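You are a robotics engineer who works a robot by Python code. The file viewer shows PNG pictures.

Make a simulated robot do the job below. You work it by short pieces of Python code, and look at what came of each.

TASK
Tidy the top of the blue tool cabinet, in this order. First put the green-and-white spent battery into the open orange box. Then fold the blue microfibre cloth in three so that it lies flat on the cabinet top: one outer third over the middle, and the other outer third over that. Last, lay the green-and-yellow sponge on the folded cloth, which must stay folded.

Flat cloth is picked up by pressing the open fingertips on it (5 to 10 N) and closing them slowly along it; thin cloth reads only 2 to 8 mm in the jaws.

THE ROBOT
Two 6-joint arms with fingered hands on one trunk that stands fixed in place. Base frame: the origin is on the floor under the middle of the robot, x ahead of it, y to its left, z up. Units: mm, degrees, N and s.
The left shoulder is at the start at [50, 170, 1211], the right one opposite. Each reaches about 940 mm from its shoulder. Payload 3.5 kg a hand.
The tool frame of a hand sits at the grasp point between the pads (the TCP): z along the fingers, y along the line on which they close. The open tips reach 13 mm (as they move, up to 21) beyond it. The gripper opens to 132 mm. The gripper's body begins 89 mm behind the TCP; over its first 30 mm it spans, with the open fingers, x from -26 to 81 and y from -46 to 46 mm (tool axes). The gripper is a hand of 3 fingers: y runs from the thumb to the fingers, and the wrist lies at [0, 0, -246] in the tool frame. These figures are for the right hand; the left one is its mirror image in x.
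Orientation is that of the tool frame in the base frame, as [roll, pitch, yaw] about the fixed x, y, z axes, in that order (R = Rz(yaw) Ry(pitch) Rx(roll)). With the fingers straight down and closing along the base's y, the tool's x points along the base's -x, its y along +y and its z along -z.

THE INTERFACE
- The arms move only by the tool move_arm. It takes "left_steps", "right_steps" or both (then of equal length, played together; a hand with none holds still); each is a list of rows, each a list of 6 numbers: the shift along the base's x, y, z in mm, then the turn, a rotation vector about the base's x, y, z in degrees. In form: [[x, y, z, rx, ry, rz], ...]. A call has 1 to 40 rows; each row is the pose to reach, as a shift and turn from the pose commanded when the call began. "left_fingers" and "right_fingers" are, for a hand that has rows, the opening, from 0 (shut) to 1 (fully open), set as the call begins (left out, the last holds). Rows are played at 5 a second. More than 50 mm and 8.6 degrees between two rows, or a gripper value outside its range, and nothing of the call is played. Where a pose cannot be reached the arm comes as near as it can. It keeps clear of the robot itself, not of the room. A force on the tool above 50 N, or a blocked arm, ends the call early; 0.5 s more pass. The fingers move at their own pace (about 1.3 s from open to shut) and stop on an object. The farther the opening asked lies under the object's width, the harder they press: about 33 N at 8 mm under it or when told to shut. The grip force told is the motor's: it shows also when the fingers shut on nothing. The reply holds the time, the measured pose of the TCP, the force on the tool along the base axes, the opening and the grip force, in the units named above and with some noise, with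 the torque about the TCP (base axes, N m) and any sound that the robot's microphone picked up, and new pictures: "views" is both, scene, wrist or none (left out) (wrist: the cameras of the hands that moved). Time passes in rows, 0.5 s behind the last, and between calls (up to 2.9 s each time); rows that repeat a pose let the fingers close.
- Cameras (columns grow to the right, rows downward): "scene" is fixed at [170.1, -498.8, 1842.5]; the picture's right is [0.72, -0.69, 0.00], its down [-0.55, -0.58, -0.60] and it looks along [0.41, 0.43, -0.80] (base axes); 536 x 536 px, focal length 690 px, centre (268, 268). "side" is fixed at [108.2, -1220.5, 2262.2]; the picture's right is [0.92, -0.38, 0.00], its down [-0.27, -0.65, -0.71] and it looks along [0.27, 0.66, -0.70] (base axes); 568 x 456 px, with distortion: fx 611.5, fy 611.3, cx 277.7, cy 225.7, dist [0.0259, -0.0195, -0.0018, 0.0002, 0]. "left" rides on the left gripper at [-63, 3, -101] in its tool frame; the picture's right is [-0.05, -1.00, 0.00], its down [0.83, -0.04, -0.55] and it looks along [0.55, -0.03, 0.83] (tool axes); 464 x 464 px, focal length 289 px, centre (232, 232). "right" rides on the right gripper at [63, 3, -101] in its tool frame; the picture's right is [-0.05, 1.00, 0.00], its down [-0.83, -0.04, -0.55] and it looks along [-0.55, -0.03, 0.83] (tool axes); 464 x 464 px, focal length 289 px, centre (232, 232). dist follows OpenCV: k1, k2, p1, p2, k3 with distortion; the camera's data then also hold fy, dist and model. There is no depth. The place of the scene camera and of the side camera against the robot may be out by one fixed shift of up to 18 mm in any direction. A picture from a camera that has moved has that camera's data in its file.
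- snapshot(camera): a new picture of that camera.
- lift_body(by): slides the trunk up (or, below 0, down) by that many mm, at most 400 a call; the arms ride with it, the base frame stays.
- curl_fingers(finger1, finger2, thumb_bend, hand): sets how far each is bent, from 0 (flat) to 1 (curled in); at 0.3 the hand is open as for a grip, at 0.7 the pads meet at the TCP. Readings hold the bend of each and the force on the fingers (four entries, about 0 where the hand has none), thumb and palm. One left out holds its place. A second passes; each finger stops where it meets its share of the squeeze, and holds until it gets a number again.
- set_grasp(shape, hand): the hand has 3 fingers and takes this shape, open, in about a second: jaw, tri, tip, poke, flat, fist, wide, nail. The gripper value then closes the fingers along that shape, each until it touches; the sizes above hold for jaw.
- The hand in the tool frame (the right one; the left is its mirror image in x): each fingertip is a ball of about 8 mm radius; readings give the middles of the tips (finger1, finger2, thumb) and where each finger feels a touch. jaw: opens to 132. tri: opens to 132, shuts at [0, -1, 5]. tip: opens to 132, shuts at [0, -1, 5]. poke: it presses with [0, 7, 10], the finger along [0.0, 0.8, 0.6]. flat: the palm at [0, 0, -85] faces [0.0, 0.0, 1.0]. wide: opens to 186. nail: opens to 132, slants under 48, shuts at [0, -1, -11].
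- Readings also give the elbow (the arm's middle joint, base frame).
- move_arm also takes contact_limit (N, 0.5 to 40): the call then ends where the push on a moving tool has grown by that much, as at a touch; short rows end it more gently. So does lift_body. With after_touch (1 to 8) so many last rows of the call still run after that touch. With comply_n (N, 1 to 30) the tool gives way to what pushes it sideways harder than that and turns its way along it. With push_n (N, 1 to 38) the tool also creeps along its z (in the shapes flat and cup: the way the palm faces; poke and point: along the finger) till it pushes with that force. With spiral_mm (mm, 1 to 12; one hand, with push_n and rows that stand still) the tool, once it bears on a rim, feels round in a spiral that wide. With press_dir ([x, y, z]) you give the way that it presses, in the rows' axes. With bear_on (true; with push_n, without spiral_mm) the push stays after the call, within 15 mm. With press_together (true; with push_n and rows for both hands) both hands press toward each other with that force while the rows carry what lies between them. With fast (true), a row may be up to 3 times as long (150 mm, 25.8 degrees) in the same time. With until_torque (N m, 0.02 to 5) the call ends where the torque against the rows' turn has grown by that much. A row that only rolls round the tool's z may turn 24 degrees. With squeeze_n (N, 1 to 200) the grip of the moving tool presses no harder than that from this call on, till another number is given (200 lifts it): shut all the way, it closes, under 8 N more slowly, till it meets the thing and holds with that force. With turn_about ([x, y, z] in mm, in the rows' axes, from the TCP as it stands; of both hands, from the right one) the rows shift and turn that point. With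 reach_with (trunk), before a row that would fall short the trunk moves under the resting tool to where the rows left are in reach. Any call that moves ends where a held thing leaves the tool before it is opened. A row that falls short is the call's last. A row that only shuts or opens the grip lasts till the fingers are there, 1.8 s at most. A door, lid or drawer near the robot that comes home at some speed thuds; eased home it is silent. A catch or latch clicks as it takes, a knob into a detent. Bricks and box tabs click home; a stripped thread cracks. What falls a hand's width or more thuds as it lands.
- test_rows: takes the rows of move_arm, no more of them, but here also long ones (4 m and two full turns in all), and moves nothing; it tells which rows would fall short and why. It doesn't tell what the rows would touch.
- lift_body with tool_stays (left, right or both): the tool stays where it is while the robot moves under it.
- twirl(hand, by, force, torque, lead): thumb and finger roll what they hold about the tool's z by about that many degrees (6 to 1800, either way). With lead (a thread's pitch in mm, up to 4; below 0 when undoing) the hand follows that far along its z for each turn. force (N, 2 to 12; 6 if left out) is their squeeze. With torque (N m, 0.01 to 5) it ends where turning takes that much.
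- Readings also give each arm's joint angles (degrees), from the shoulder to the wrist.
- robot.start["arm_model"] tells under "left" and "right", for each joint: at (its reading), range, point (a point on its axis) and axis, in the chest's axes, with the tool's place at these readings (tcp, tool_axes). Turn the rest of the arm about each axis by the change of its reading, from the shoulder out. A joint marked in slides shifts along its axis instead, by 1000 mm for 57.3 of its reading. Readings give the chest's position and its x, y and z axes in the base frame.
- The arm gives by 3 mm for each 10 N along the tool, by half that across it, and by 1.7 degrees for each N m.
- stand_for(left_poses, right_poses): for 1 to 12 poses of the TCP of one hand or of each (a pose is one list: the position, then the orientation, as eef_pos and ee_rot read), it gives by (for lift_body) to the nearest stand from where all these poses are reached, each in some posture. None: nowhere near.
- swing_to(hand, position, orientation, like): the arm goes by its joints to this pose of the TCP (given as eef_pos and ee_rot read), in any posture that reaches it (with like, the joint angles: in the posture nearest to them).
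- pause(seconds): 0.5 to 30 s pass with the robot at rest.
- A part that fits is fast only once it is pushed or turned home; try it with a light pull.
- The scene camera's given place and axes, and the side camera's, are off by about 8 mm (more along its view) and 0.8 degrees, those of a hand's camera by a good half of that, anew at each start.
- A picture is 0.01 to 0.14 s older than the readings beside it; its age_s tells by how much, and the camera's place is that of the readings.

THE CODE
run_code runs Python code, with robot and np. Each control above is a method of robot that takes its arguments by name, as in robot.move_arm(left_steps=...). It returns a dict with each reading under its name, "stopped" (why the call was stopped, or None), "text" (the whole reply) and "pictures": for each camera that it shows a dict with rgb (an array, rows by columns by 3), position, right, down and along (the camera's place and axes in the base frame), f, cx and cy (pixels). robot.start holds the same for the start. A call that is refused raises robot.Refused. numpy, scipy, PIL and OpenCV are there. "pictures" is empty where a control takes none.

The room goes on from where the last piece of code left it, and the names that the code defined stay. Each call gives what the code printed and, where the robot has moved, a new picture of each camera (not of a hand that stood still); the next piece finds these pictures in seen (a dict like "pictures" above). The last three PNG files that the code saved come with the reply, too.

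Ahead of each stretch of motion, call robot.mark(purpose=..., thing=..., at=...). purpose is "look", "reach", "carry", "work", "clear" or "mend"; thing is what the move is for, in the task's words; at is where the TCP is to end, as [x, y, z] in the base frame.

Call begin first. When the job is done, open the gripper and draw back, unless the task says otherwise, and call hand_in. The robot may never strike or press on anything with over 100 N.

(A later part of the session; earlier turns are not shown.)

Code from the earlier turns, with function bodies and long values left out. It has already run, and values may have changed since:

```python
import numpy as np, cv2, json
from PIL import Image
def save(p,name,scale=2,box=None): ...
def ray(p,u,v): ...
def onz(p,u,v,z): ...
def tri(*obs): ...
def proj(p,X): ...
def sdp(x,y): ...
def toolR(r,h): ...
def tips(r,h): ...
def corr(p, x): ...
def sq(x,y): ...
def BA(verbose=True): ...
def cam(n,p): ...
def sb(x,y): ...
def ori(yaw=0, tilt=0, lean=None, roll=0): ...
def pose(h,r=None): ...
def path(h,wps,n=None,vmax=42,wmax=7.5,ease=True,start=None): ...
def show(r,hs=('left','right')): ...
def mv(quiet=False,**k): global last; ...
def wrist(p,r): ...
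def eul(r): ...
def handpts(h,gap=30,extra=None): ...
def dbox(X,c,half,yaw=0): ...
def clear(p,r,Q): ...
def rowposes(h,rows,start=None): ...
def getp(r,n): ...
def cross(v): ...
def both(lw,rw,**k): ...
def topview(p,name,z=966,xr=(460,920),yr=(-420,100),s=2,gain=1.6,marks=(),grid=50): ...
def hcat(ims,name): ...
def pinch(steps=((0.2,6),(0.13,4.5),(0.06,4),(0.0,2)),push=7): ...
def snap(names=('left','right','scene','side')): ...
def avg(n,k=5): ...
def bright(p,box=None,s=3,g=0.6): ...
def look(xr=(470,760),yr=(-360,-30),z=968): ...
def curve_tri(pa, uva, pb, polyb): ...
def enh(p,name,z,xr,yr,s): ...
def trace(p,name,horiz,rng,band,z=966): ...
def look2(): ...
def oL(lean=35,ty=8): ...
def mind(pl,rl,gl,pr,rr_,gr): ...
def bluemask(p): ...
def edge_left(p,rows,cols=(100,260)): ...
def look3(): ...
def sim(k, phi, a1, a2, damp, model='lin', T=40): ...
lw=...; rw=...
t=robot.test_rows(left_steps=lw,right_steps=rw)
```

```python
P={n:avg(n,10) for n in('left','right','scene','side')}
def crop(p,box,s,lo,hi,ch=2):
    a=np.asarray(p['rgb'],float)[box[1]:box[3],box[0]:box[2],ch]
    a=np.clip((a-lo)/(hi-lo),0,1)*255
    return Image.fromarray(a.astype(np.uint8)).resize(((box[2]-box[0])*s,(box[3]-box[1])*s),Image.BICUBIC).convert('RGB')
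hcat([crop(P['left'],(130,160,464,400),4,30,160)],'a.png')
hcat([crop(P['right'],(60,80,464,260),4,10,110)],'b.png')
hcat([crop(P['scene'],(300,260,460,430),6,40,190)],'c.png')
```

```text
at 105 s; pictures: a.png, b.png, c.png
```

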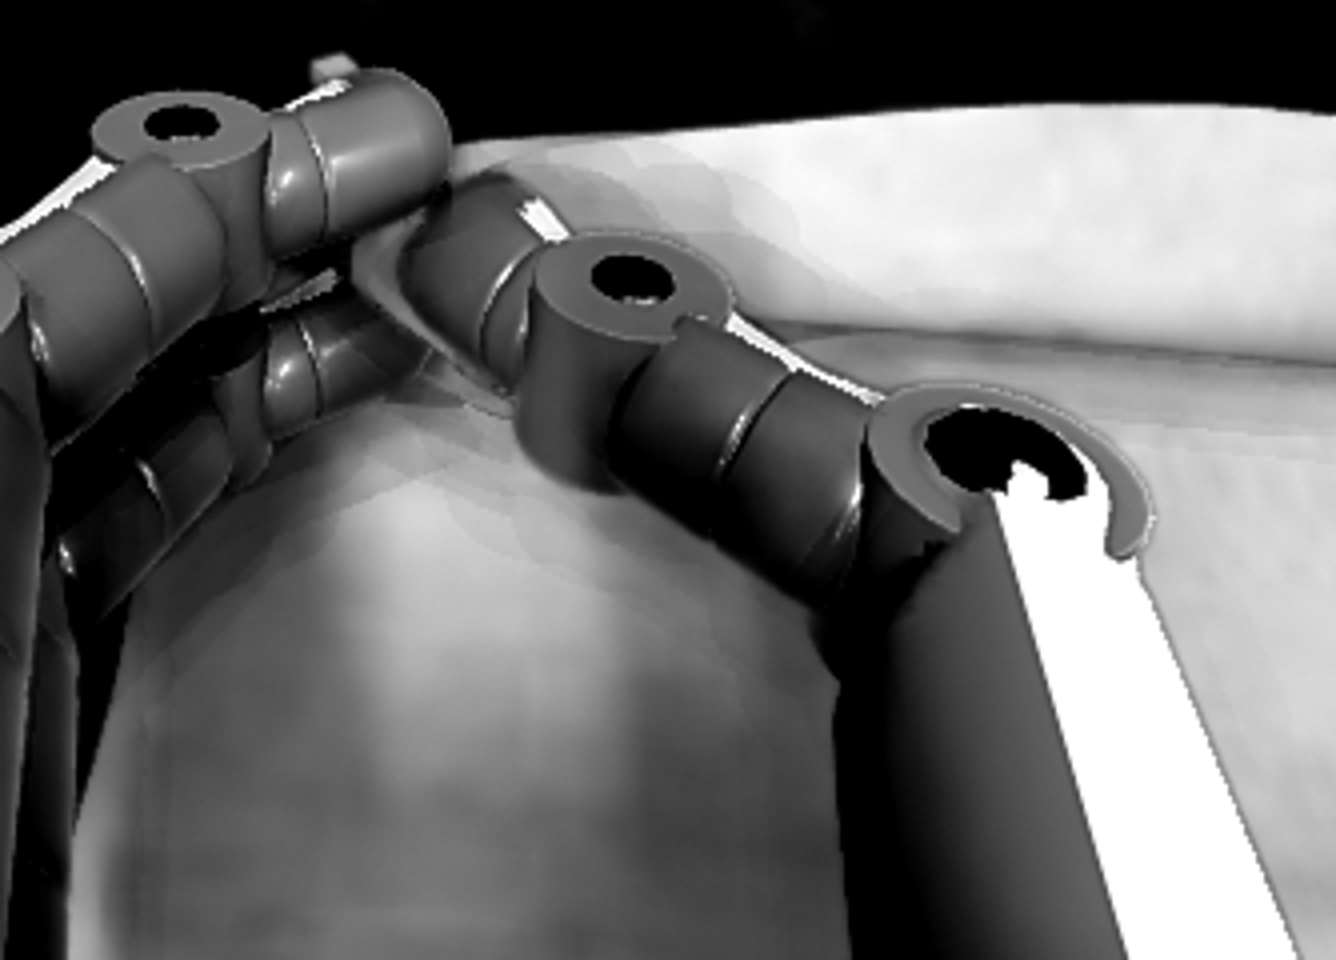

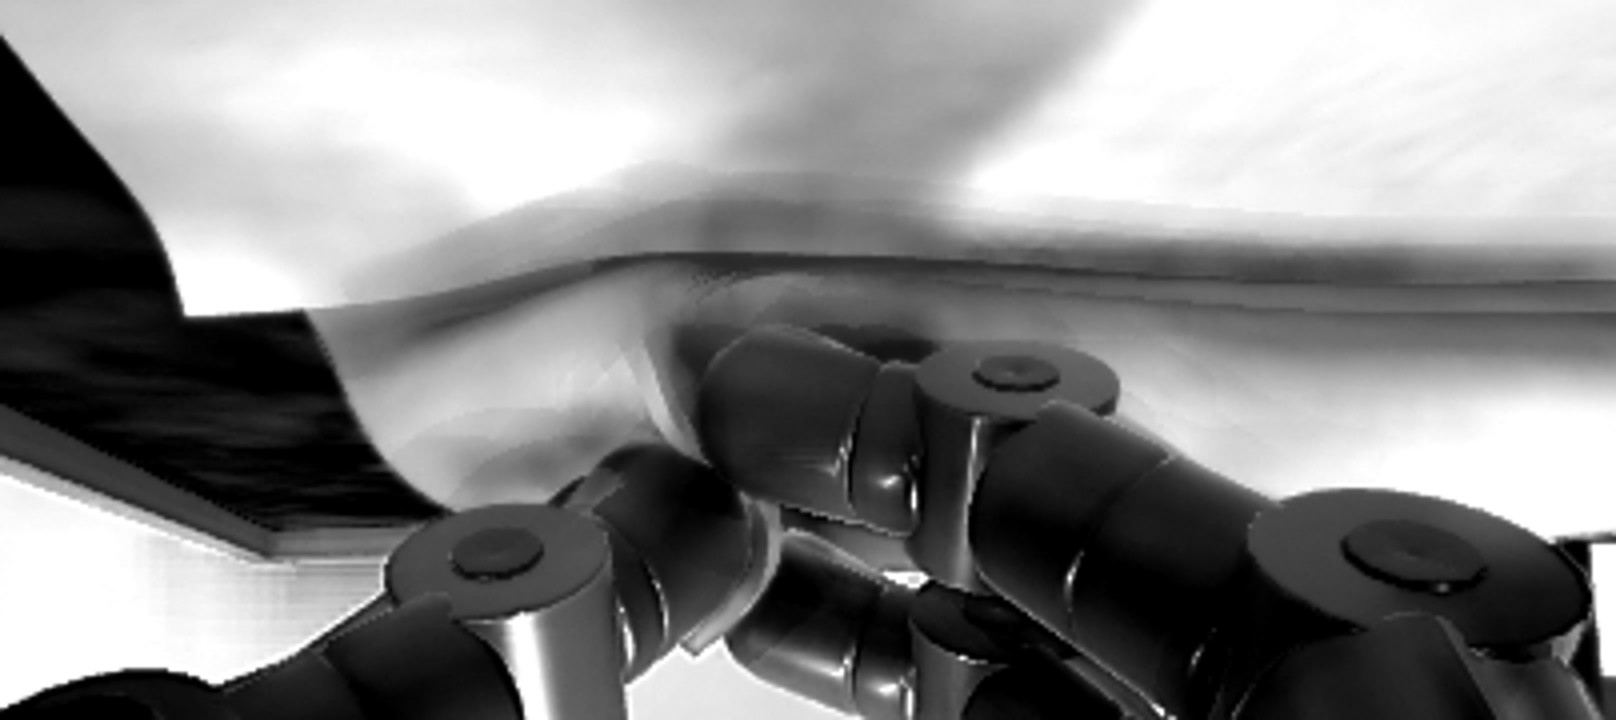

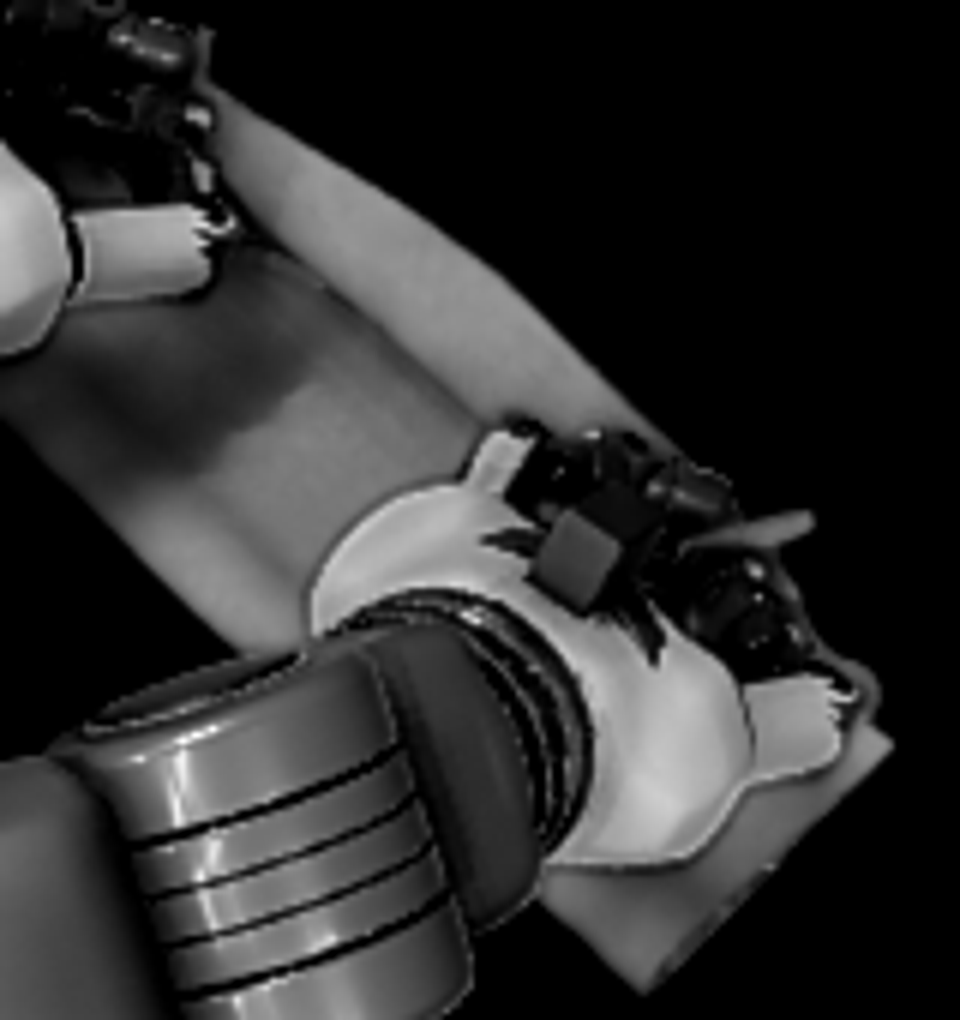

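```python
C={n:cam(n,P[n]) for n in P}
L=lambda x,y:(130+x/4,160+y/4);R_=lambda x,y:(60+x/4,80+y/4);S=lambda x,y:(300+x/6,260+y/6)
print('cams',C['left']['position'],C['right']['position'])
edgeS=[S(215,85),S(350,170),S(500,272),S(600,375),S(680,455)]
for x,y in((470,143),(700,128),(900,110),(1100,102),(1330,113)): print('hem',curve_tri(C['left'],L(x,y),C['scene'],edgeS))
l7S=[S(240,215),S(300,262),S(380,335),S(480,428)]
l7L=[L(760,320),L(1000,338),L(1336,366)]
for x,y in((800,323),(1000,338),(1200,354),(1330,366)): print('l7',curve_tri(C['left'],L(x,y),C['scene'],l7S))
for x,y in((1100,290),(1300,308),(1500,314),(1600,312)): print('l7R',curve_tri(C['right'],R_(x,y),C['left'],l7L+[L(1900,420)]))
for x,y in((185,317),(400,298),(660,254),(900,260),(1100,271),(1400,284),(1600,280)):
    o,d=ray(C['right'],*R_(x,y));print('e0',[(o+d*(xx-o[0])/d[0]).round(0) for xx in(655,665)])
```

```text
cams [ 599.19117651 -101.01088368 1111.14074622] [ 542.69081611 -292.30275636 1015.30089093]
hem (array([ 668.2, -111.2, 1006.2]), np.float64(0.3))
hem (array([ 703.5, -152.6,  959.1]), np.float64(0.0))
hem (array([ 672. , -157.5, 1009.8]), np.float64(0.0))
hem (array([ 672.4, -178.4, 1012. ]), np.float64(0.1))
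hem (array([ 674.4, -207. , 1008.7]), np.float64(0.0))
l7 (array([ 666.8, -161.4,  965.6]), np.float64(0.0))
l7 (array([ 670.1, -196.1,  955.1]), np.float64(0.1))
l7 (array([ 660.2, -211.4,  973.8]), np.float64(0.8))
l7 (array([ 652.9, -215.9,  987.7]), np.float64(1.2))
l7R (array([ 656.6, -239.3,  976.5]), np.float64(0.9))
l7R (array([ 657.1, -217.5,  978.7]), np.float64(0.4))
l7R (array([ 658.1, -194.4,  979.6]), np.float64(0.3))
l7R (array([ 659.6, -181.6,  979.2]), np.float64(0.6))
e0 [array([ 655., -331.,  978.]), array([ 665., -335.,  974.])]
e0 [array([ 655., -311.,  976.]), array([ 665., -312.,  973.])]
e0 [array([ 655., -285.,  972.]), array([ 665., -284.,  969.])]
e0 [array([ 655., -261.,  973.]), array([ 665., -258.,  970.])]
e0 [array([ 655., -240.,  975.]), array([ 665., -235.,  971.])]
e0 [array([ 655., -208.,  977.]), array([ 665., -200.,  974.])]
e0 [array([ 655., -186.,  977.]), array([ 665., -176.,  974.])]
at 105 s; pictures: none, as the robot has not moved
```

```python
for model in('lin','sin'):
  for damp in(0.3,2):
    print(model,damp)
    for (ph,a1,a2) in((0,37,115),(0,30,115),(0,25,120),(0,20,125),(0,30,100),(10,25,100),(0,25,90),(20,20,100),(0,10,125)):
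        print((ph,a1,a2),''.join(sim(k,ph,a1,a2,damp,model,T=25) for k in(0.08,0.12,0.16,0.2,0.25,0.3,0.4,0.5)))
```

```text
lin 0.3
(0, 37, 115) hFFFFFoo
(0, 30, 115) hFFFFFFo
(0, 25, 120) hFFFFFFo
(0, 20, 125) hhFFFFFo
(0, 30, 100) FFFFFFFo
(10, 25, 100) FFFFFFFo
(0, 25, 90) FFFFFFFF
(20, 20, 100) FFFFFFFo
(0, 10, 125) hFFooooo
lin 2
(0, 37, 115) hhFFFFFo
(0, 30, 115) hhFFFFFo
(0, 25, 120) hhFFFFFo
(0, 20, 125) hhFFFFFo
(0, 30, 100) FFFFFFFF
(10, 25, 100) FFFFFFFF
(0, 25, 90) FFFFFFFF
(20, 20, 100) FFFFFFFF
(0, 10, 125) hhFFFFFo
sin 0.3
(0, 37, 115) hhFFFFFo
(0, 30, 115) hhFFFFFF
(0, 25, 120) hhFFFFFF
(0, 20, 125) hhFFFFFF
(0, 30, 100) hFFFFFFF
(10, 25, 100) FFFFFFFF
(0, 25, 90) FFFFFFFF
(20, 20, 100) FFFFFFFF
(0, 10, 125) hhFFoooo
sin 2
(0, 37, 115) hhFFFFFF
(0, 30, 115) hhFFFFFF
(0, 25, 120) hhFFFFFF
(0, 20, 125) hhhFFFFF
(0, 30, 100) hFFFFFFF
(10, 25, 100) FFFFFFFF
(0, 25, 90) FFFFFFFF
(20, 20, 100) FFFFFFFF
(0, 10, 125) hhhFFFFF
at 105 s; pictures: none, as the robot has not moved
```

```python
robot.mark(purpose="work",thing="blue microfibre cloth",at=[647,-192,1003])
lw,rw=both([((649,-104.5,1003),ori(-1,61,-1))],[((645,-279,1003),ori(11,52,11))],vmax=4,wmax=3)
t=robot.test_rows(left_steps=lw,right_steps=rw);print(len(rw),t['text'])
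if 'every row' in t['text']:
    r=mv(left_steps=lw,right_steps=rw)
    P=look3()
    hcat([crop(P['left'],(130,160,464,400),2,30,160),crop(P['right'],(60,80,464,260),2,10,110)],'a.png')
```

```text
2 every row is in reach
left fingertips at the last pose, as now bent (base frame): [[656.0, -98.0, 1012.0], [645.0, -98.0, 991.0], [648.0, -110.0, 1003.0]]
right fingertips at the last pose, as now bent (base frame): [[638.0, -275.0, 992.0], [653.0, -270.0, 1011.0], [646.0, -285.0, 1003.0]]
t 105.8 stopped: None
left {'eef_pos': [648.8, -104.1, 1002.3], 'ee_rot': [179.6, 61.1, 179.0], 'contact_force': [0.8, -0.8, 0.4], 'wrist_torque': [0.01, 0.0, -0.01], 'finger_gap': 6.2, 'finger_force': 32.7, 'bend': [0.71, 0.71, 0.7], 'finger forces': [0.0, 0.0, 0.1, 0.1, 0.0, 0.1], 'fingertips': [[-13.1, 6.9, 2.8], [12.4, 7.2, 3.2], [1.0, -5.1, -0.5]], 'joint angles': [-35.4, 79.5, 0.0, 3.2, -55.5, -37.3, 157.5]}
right {'eef_pos': [644.3, -279.0, 1002.2], 'ee_rot': [179.8, 52.0, -169.4], 'contact_force': [-0.8, -0.3, -0.4], 'wrist_torque': [0.01, 0.04, 0.01], 'finger_gap': 8.9, 'finger_force': 33.0, 'bend': [0.71, 0.71, 0.69], 'finger forces': [0.0, 0.0, 0.1, 0.0, 0.0, 0.0], 'fingertips': [[11.6, 5.4, 1.9], [-12.2, 8.1, 3.5], [0.9, -4.6, 0.0]], 'joint angles': [19.8, 82.8, 0.0, 0.7, 37.4, -41.4, -139.7]}
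at 106 s; pictures: scene, right, left, side, b.png, c.png, a.png
```

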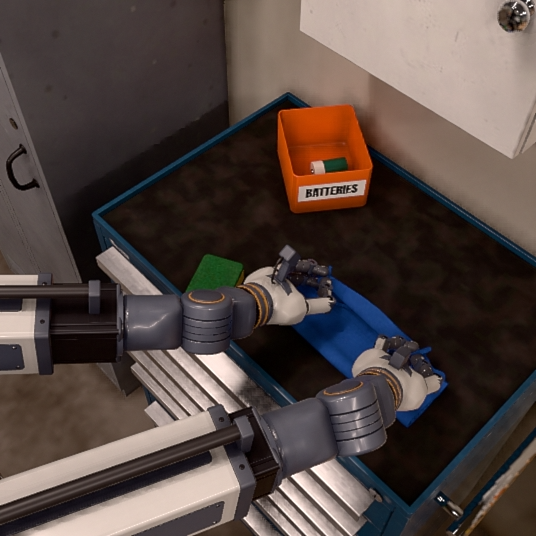

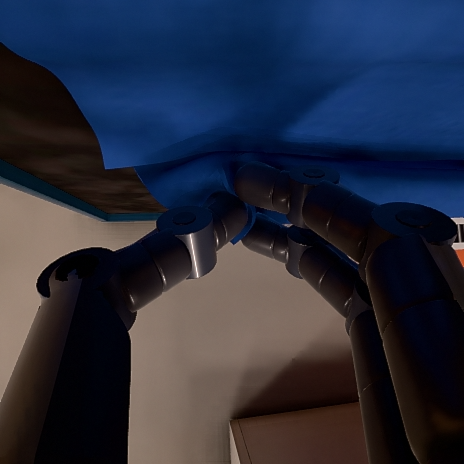

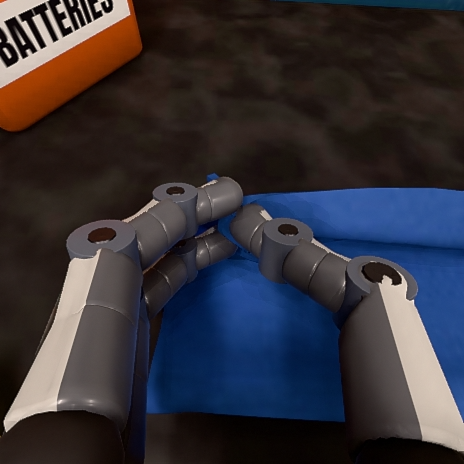

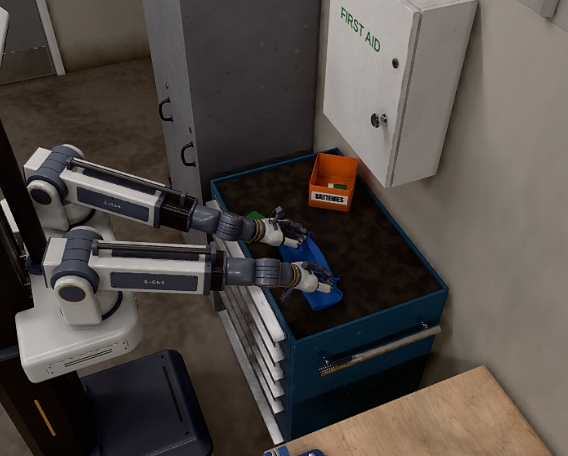

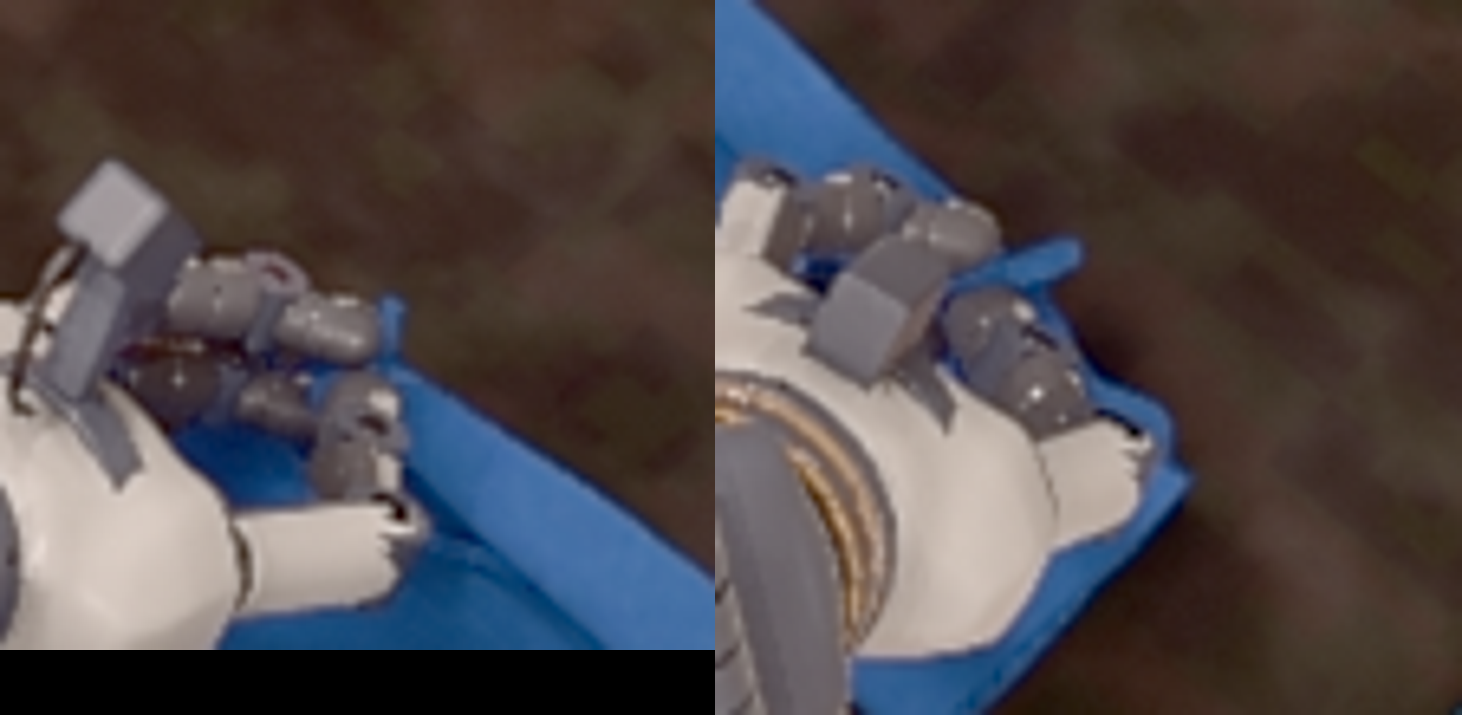

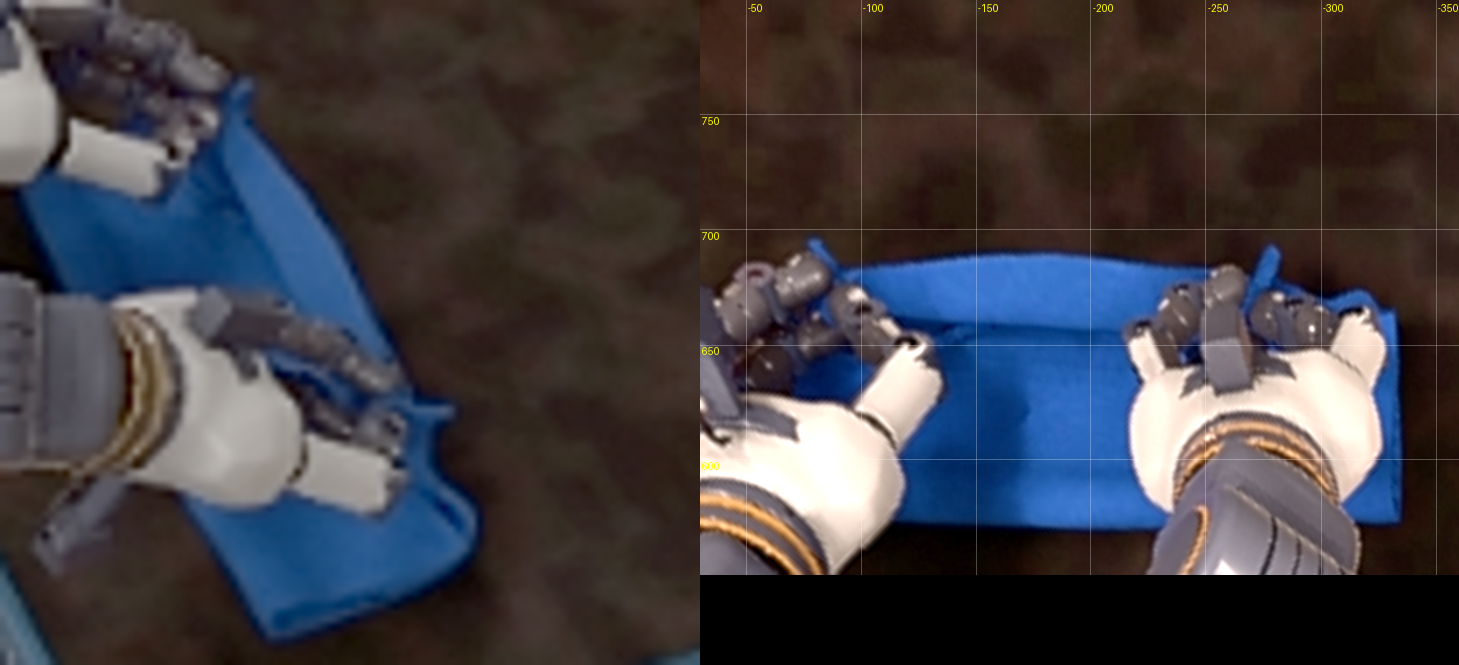

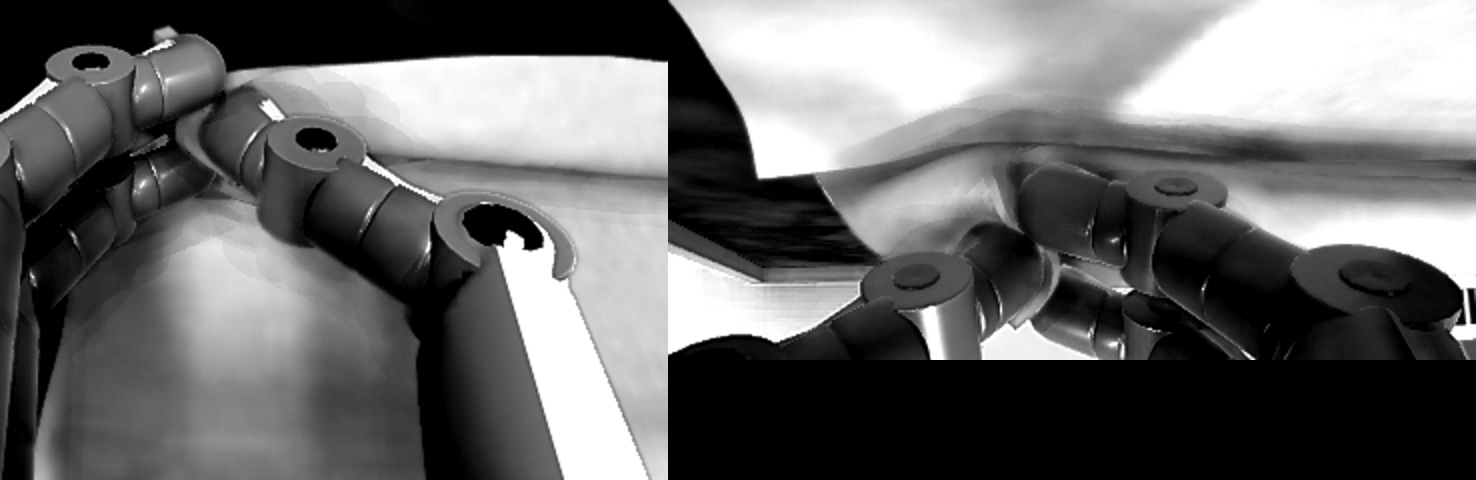

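```python
robot.mark(purpose="clear",thing="blue microfibre cloth",at=[598,-98,1030])
lw=path('left',[((634,-103,1003),ori(-1,59,-1)),((612,-100,1010),ori(-1,53,-1)),((598,-98,1030),ori(-1,42,-1))],vmax=14,wmax=5,ease=False)
t=robot.test_rows(left_steps=lw);print(len(lw),t['text'])
print([clear(p,r_,handpts('left',40))['z'] for p,r_ in rowposes('left',lw)])
pr,rr=pose('right');print([mind(p,r_,40,pr,rr,9) for p,r_ in rowposes('left',lw)])
if 'every row' in t['text']:
    r=mv(left_steps=lw,left_fingers=0.32)
    P=look3()
```

```text
5 every row is in reach
left fingertips at the last pose, as now bent (base frame): [[608.0, -92.0, 1037.0], [590.0, -92.0, 1021.0], [597.0, -104.0, 1031.0]]
[979, 982, 988, 996, 1007]
[79, 82, 86, 88, 89]
t 107.2 stopped: None
left {'eef_pos': [596.1, -99.8, 1031.1], 'ee_rot': [-179.6, 41.9, 179.0], 'contact_force': [0.7, -0.2, 0.1], 'wrist_torque': [0.0, -0.03, 0.02], 'finger_gap': 42.5, 'finger_force': 0.1, 'bend': [0.57, 0.57, 0.57], 'finger forces': [0.1, 0.0, 0.0, 0.1, 0.0, 0.0], 'fingertips': [[-11.2, 28.7, 6.1], [11.7, 28.8, 4.7], [0.4, -29.9, 3.8]], 'joint angles': [-34.7, 90.6, 0.0, 2.5, -26.0, -56.5, 131.5]}
at 107 s; pictures: scene, left, side, a.png, b.png, c.png
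```

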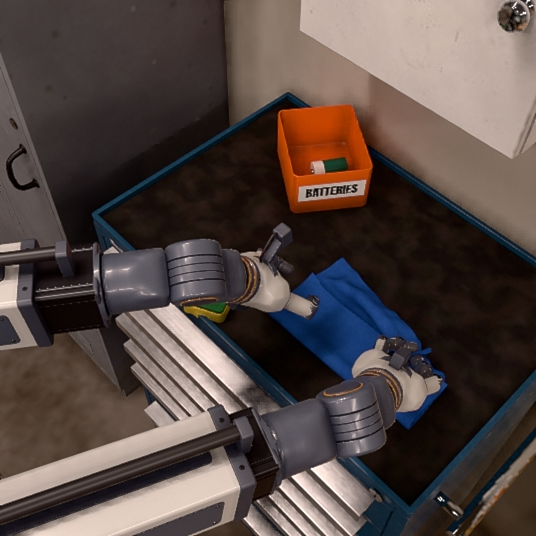

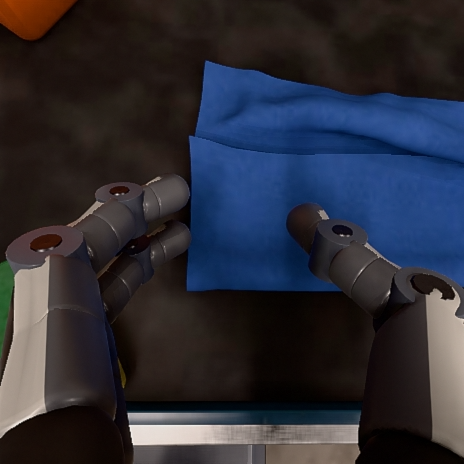

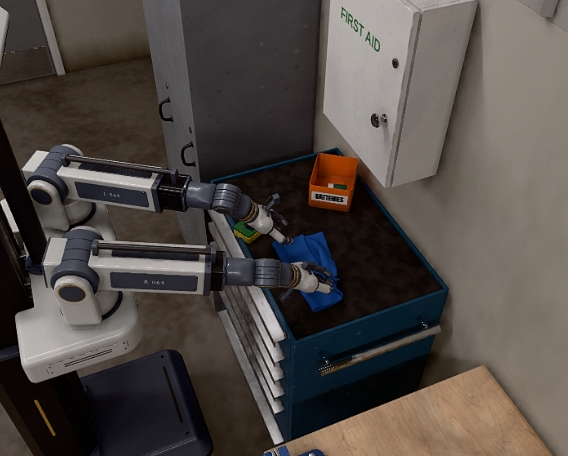

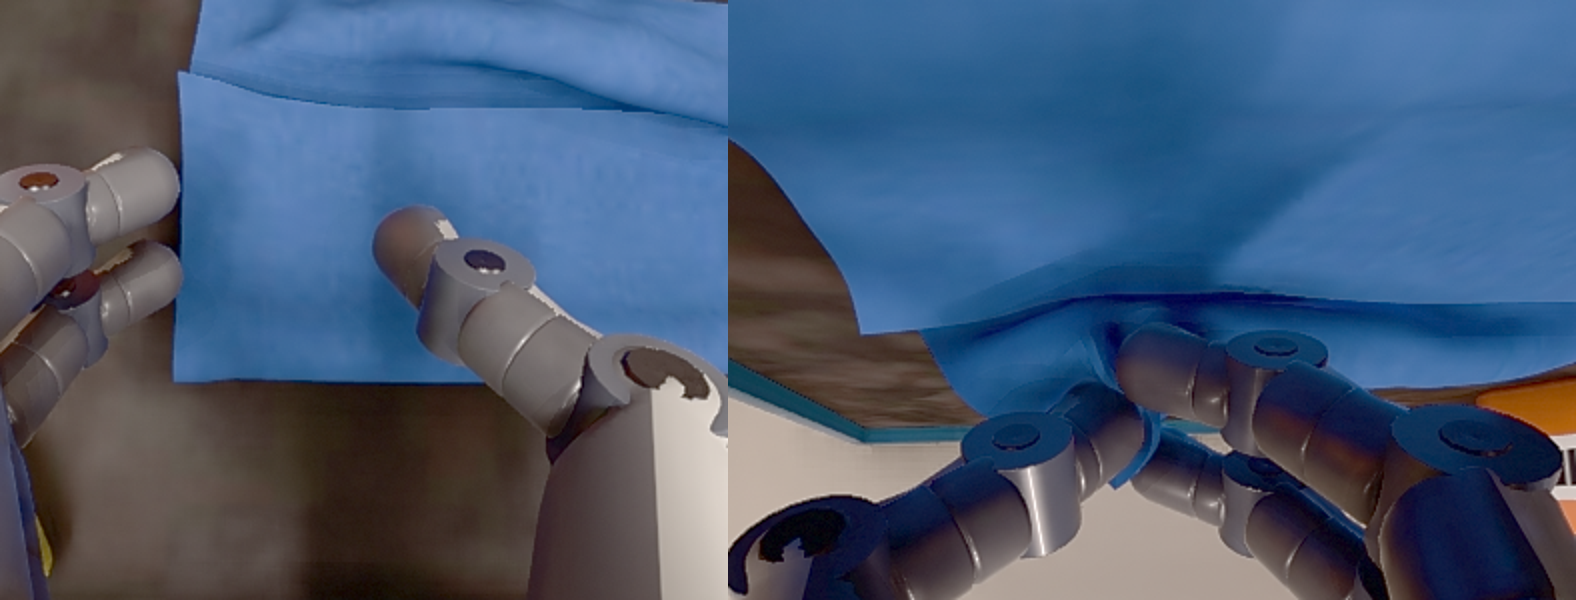

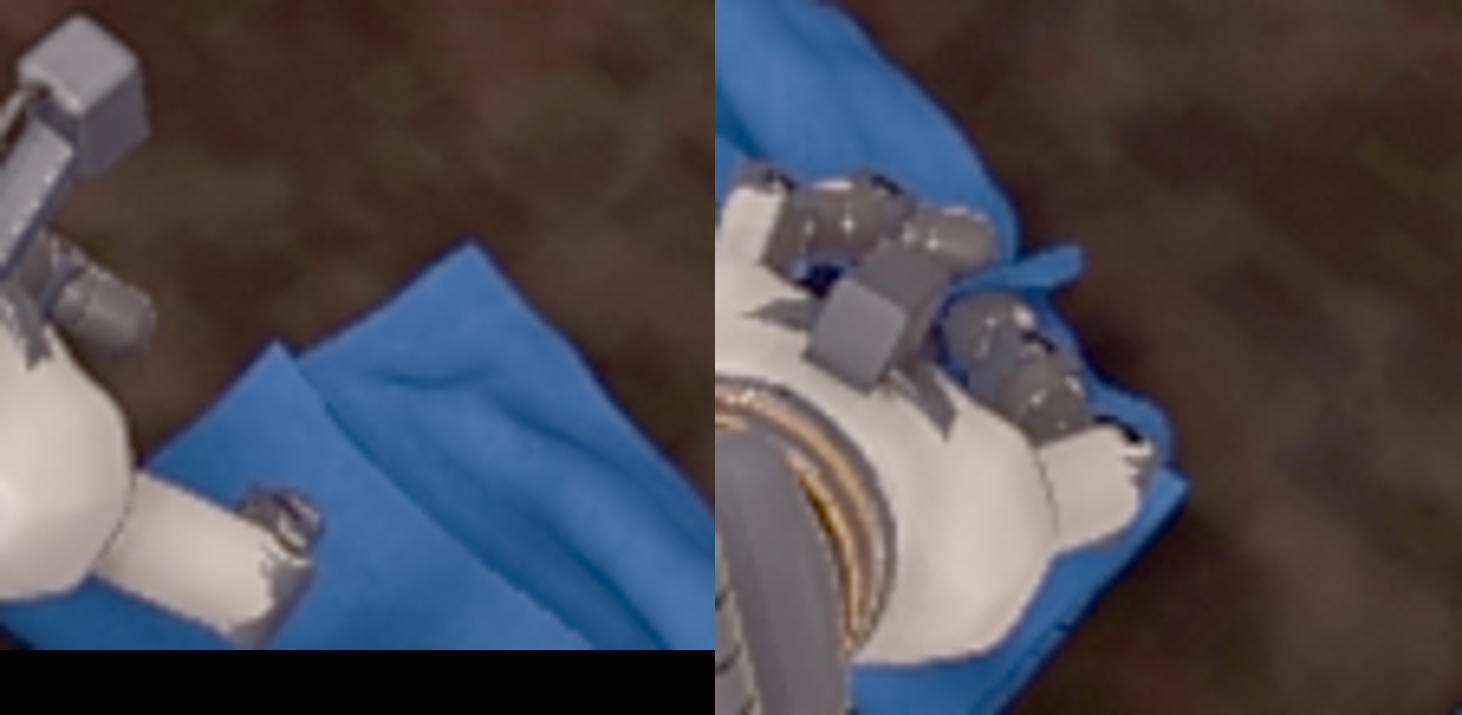

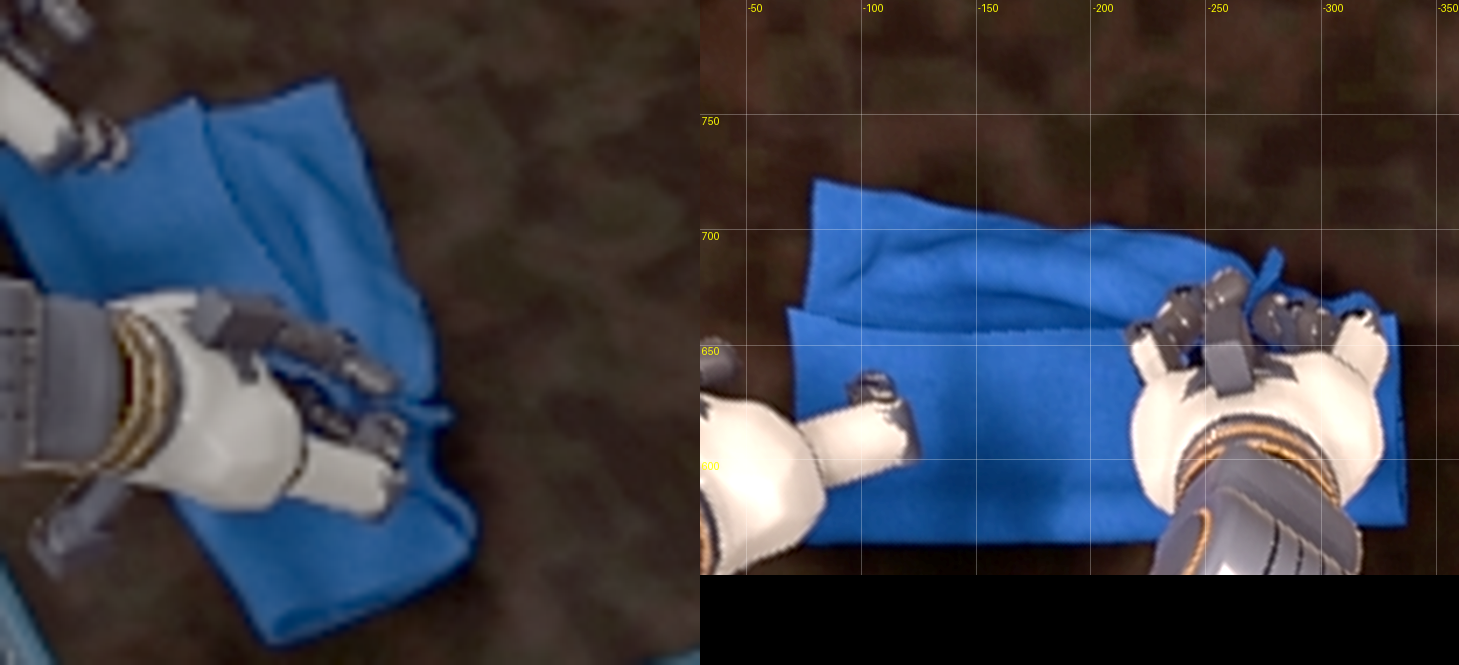

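```python
P={n:avg(n,10) for n in('left','right','scene','side')}
C={n:cam(n,P[n]) for n in P}
topview(P['left'],'left',z=967,xr=(540,750),yr=(-300,-40),s=5,grid=20,gain=1.8).save('a.png')
topview(P['scene'],'scene',z=967,xr=(540,750),yr=(-350,-40),s=5,grid=20).save('b.png')
hcat([crop(P['left'],(170,40,464,200),5,30,170)],'c.png')
print(robot.start['arm_model']['left'])
```

```text
{'at': [-1.01, 113.71, 0.0, 13.51, 0.0, -113.71, 91.01], 'range': [[-107.0, 107.0], [38.0, 138.0], [0.0, 0.0], [0.0, 16.0], [-164.0, 164.0], [-115.0, 115.0], [-172.0, 172.0]], 'point': [[48.9, 170.3, -129.2], [48.7, 170.3, 0.8], [323.2, 165.5, 121.7], [557.3, 161.4, 224.8], [557.3, 161.4, 224.8], [648.8, 159.8, 265.1], [648.9, 159.8, 200.1]], 'axis': [[-0.0011, 0.0002, 1.0], [-0.0176, -0.9998, 0.0002], [0.0, 0.0, 0.0], [0.915, -0.016, 0.4031], [-0.915, 0.016, -0.4031], [-0.0176, -0.9998, 0.0002], [-0.0011, 0.0002, 1.0]], 'slides': [False, False, False, True, False, False, False], 'tcp': [649.1, 159.7, 18.8], 'tool_axes': [[-1.0, 0.0, -0.0011], [0.0, 1.0, -0.0002], [0.0011, -0.0002, -1.0]]}
at 107 s; pictures: a.png, b.png, c.png
```

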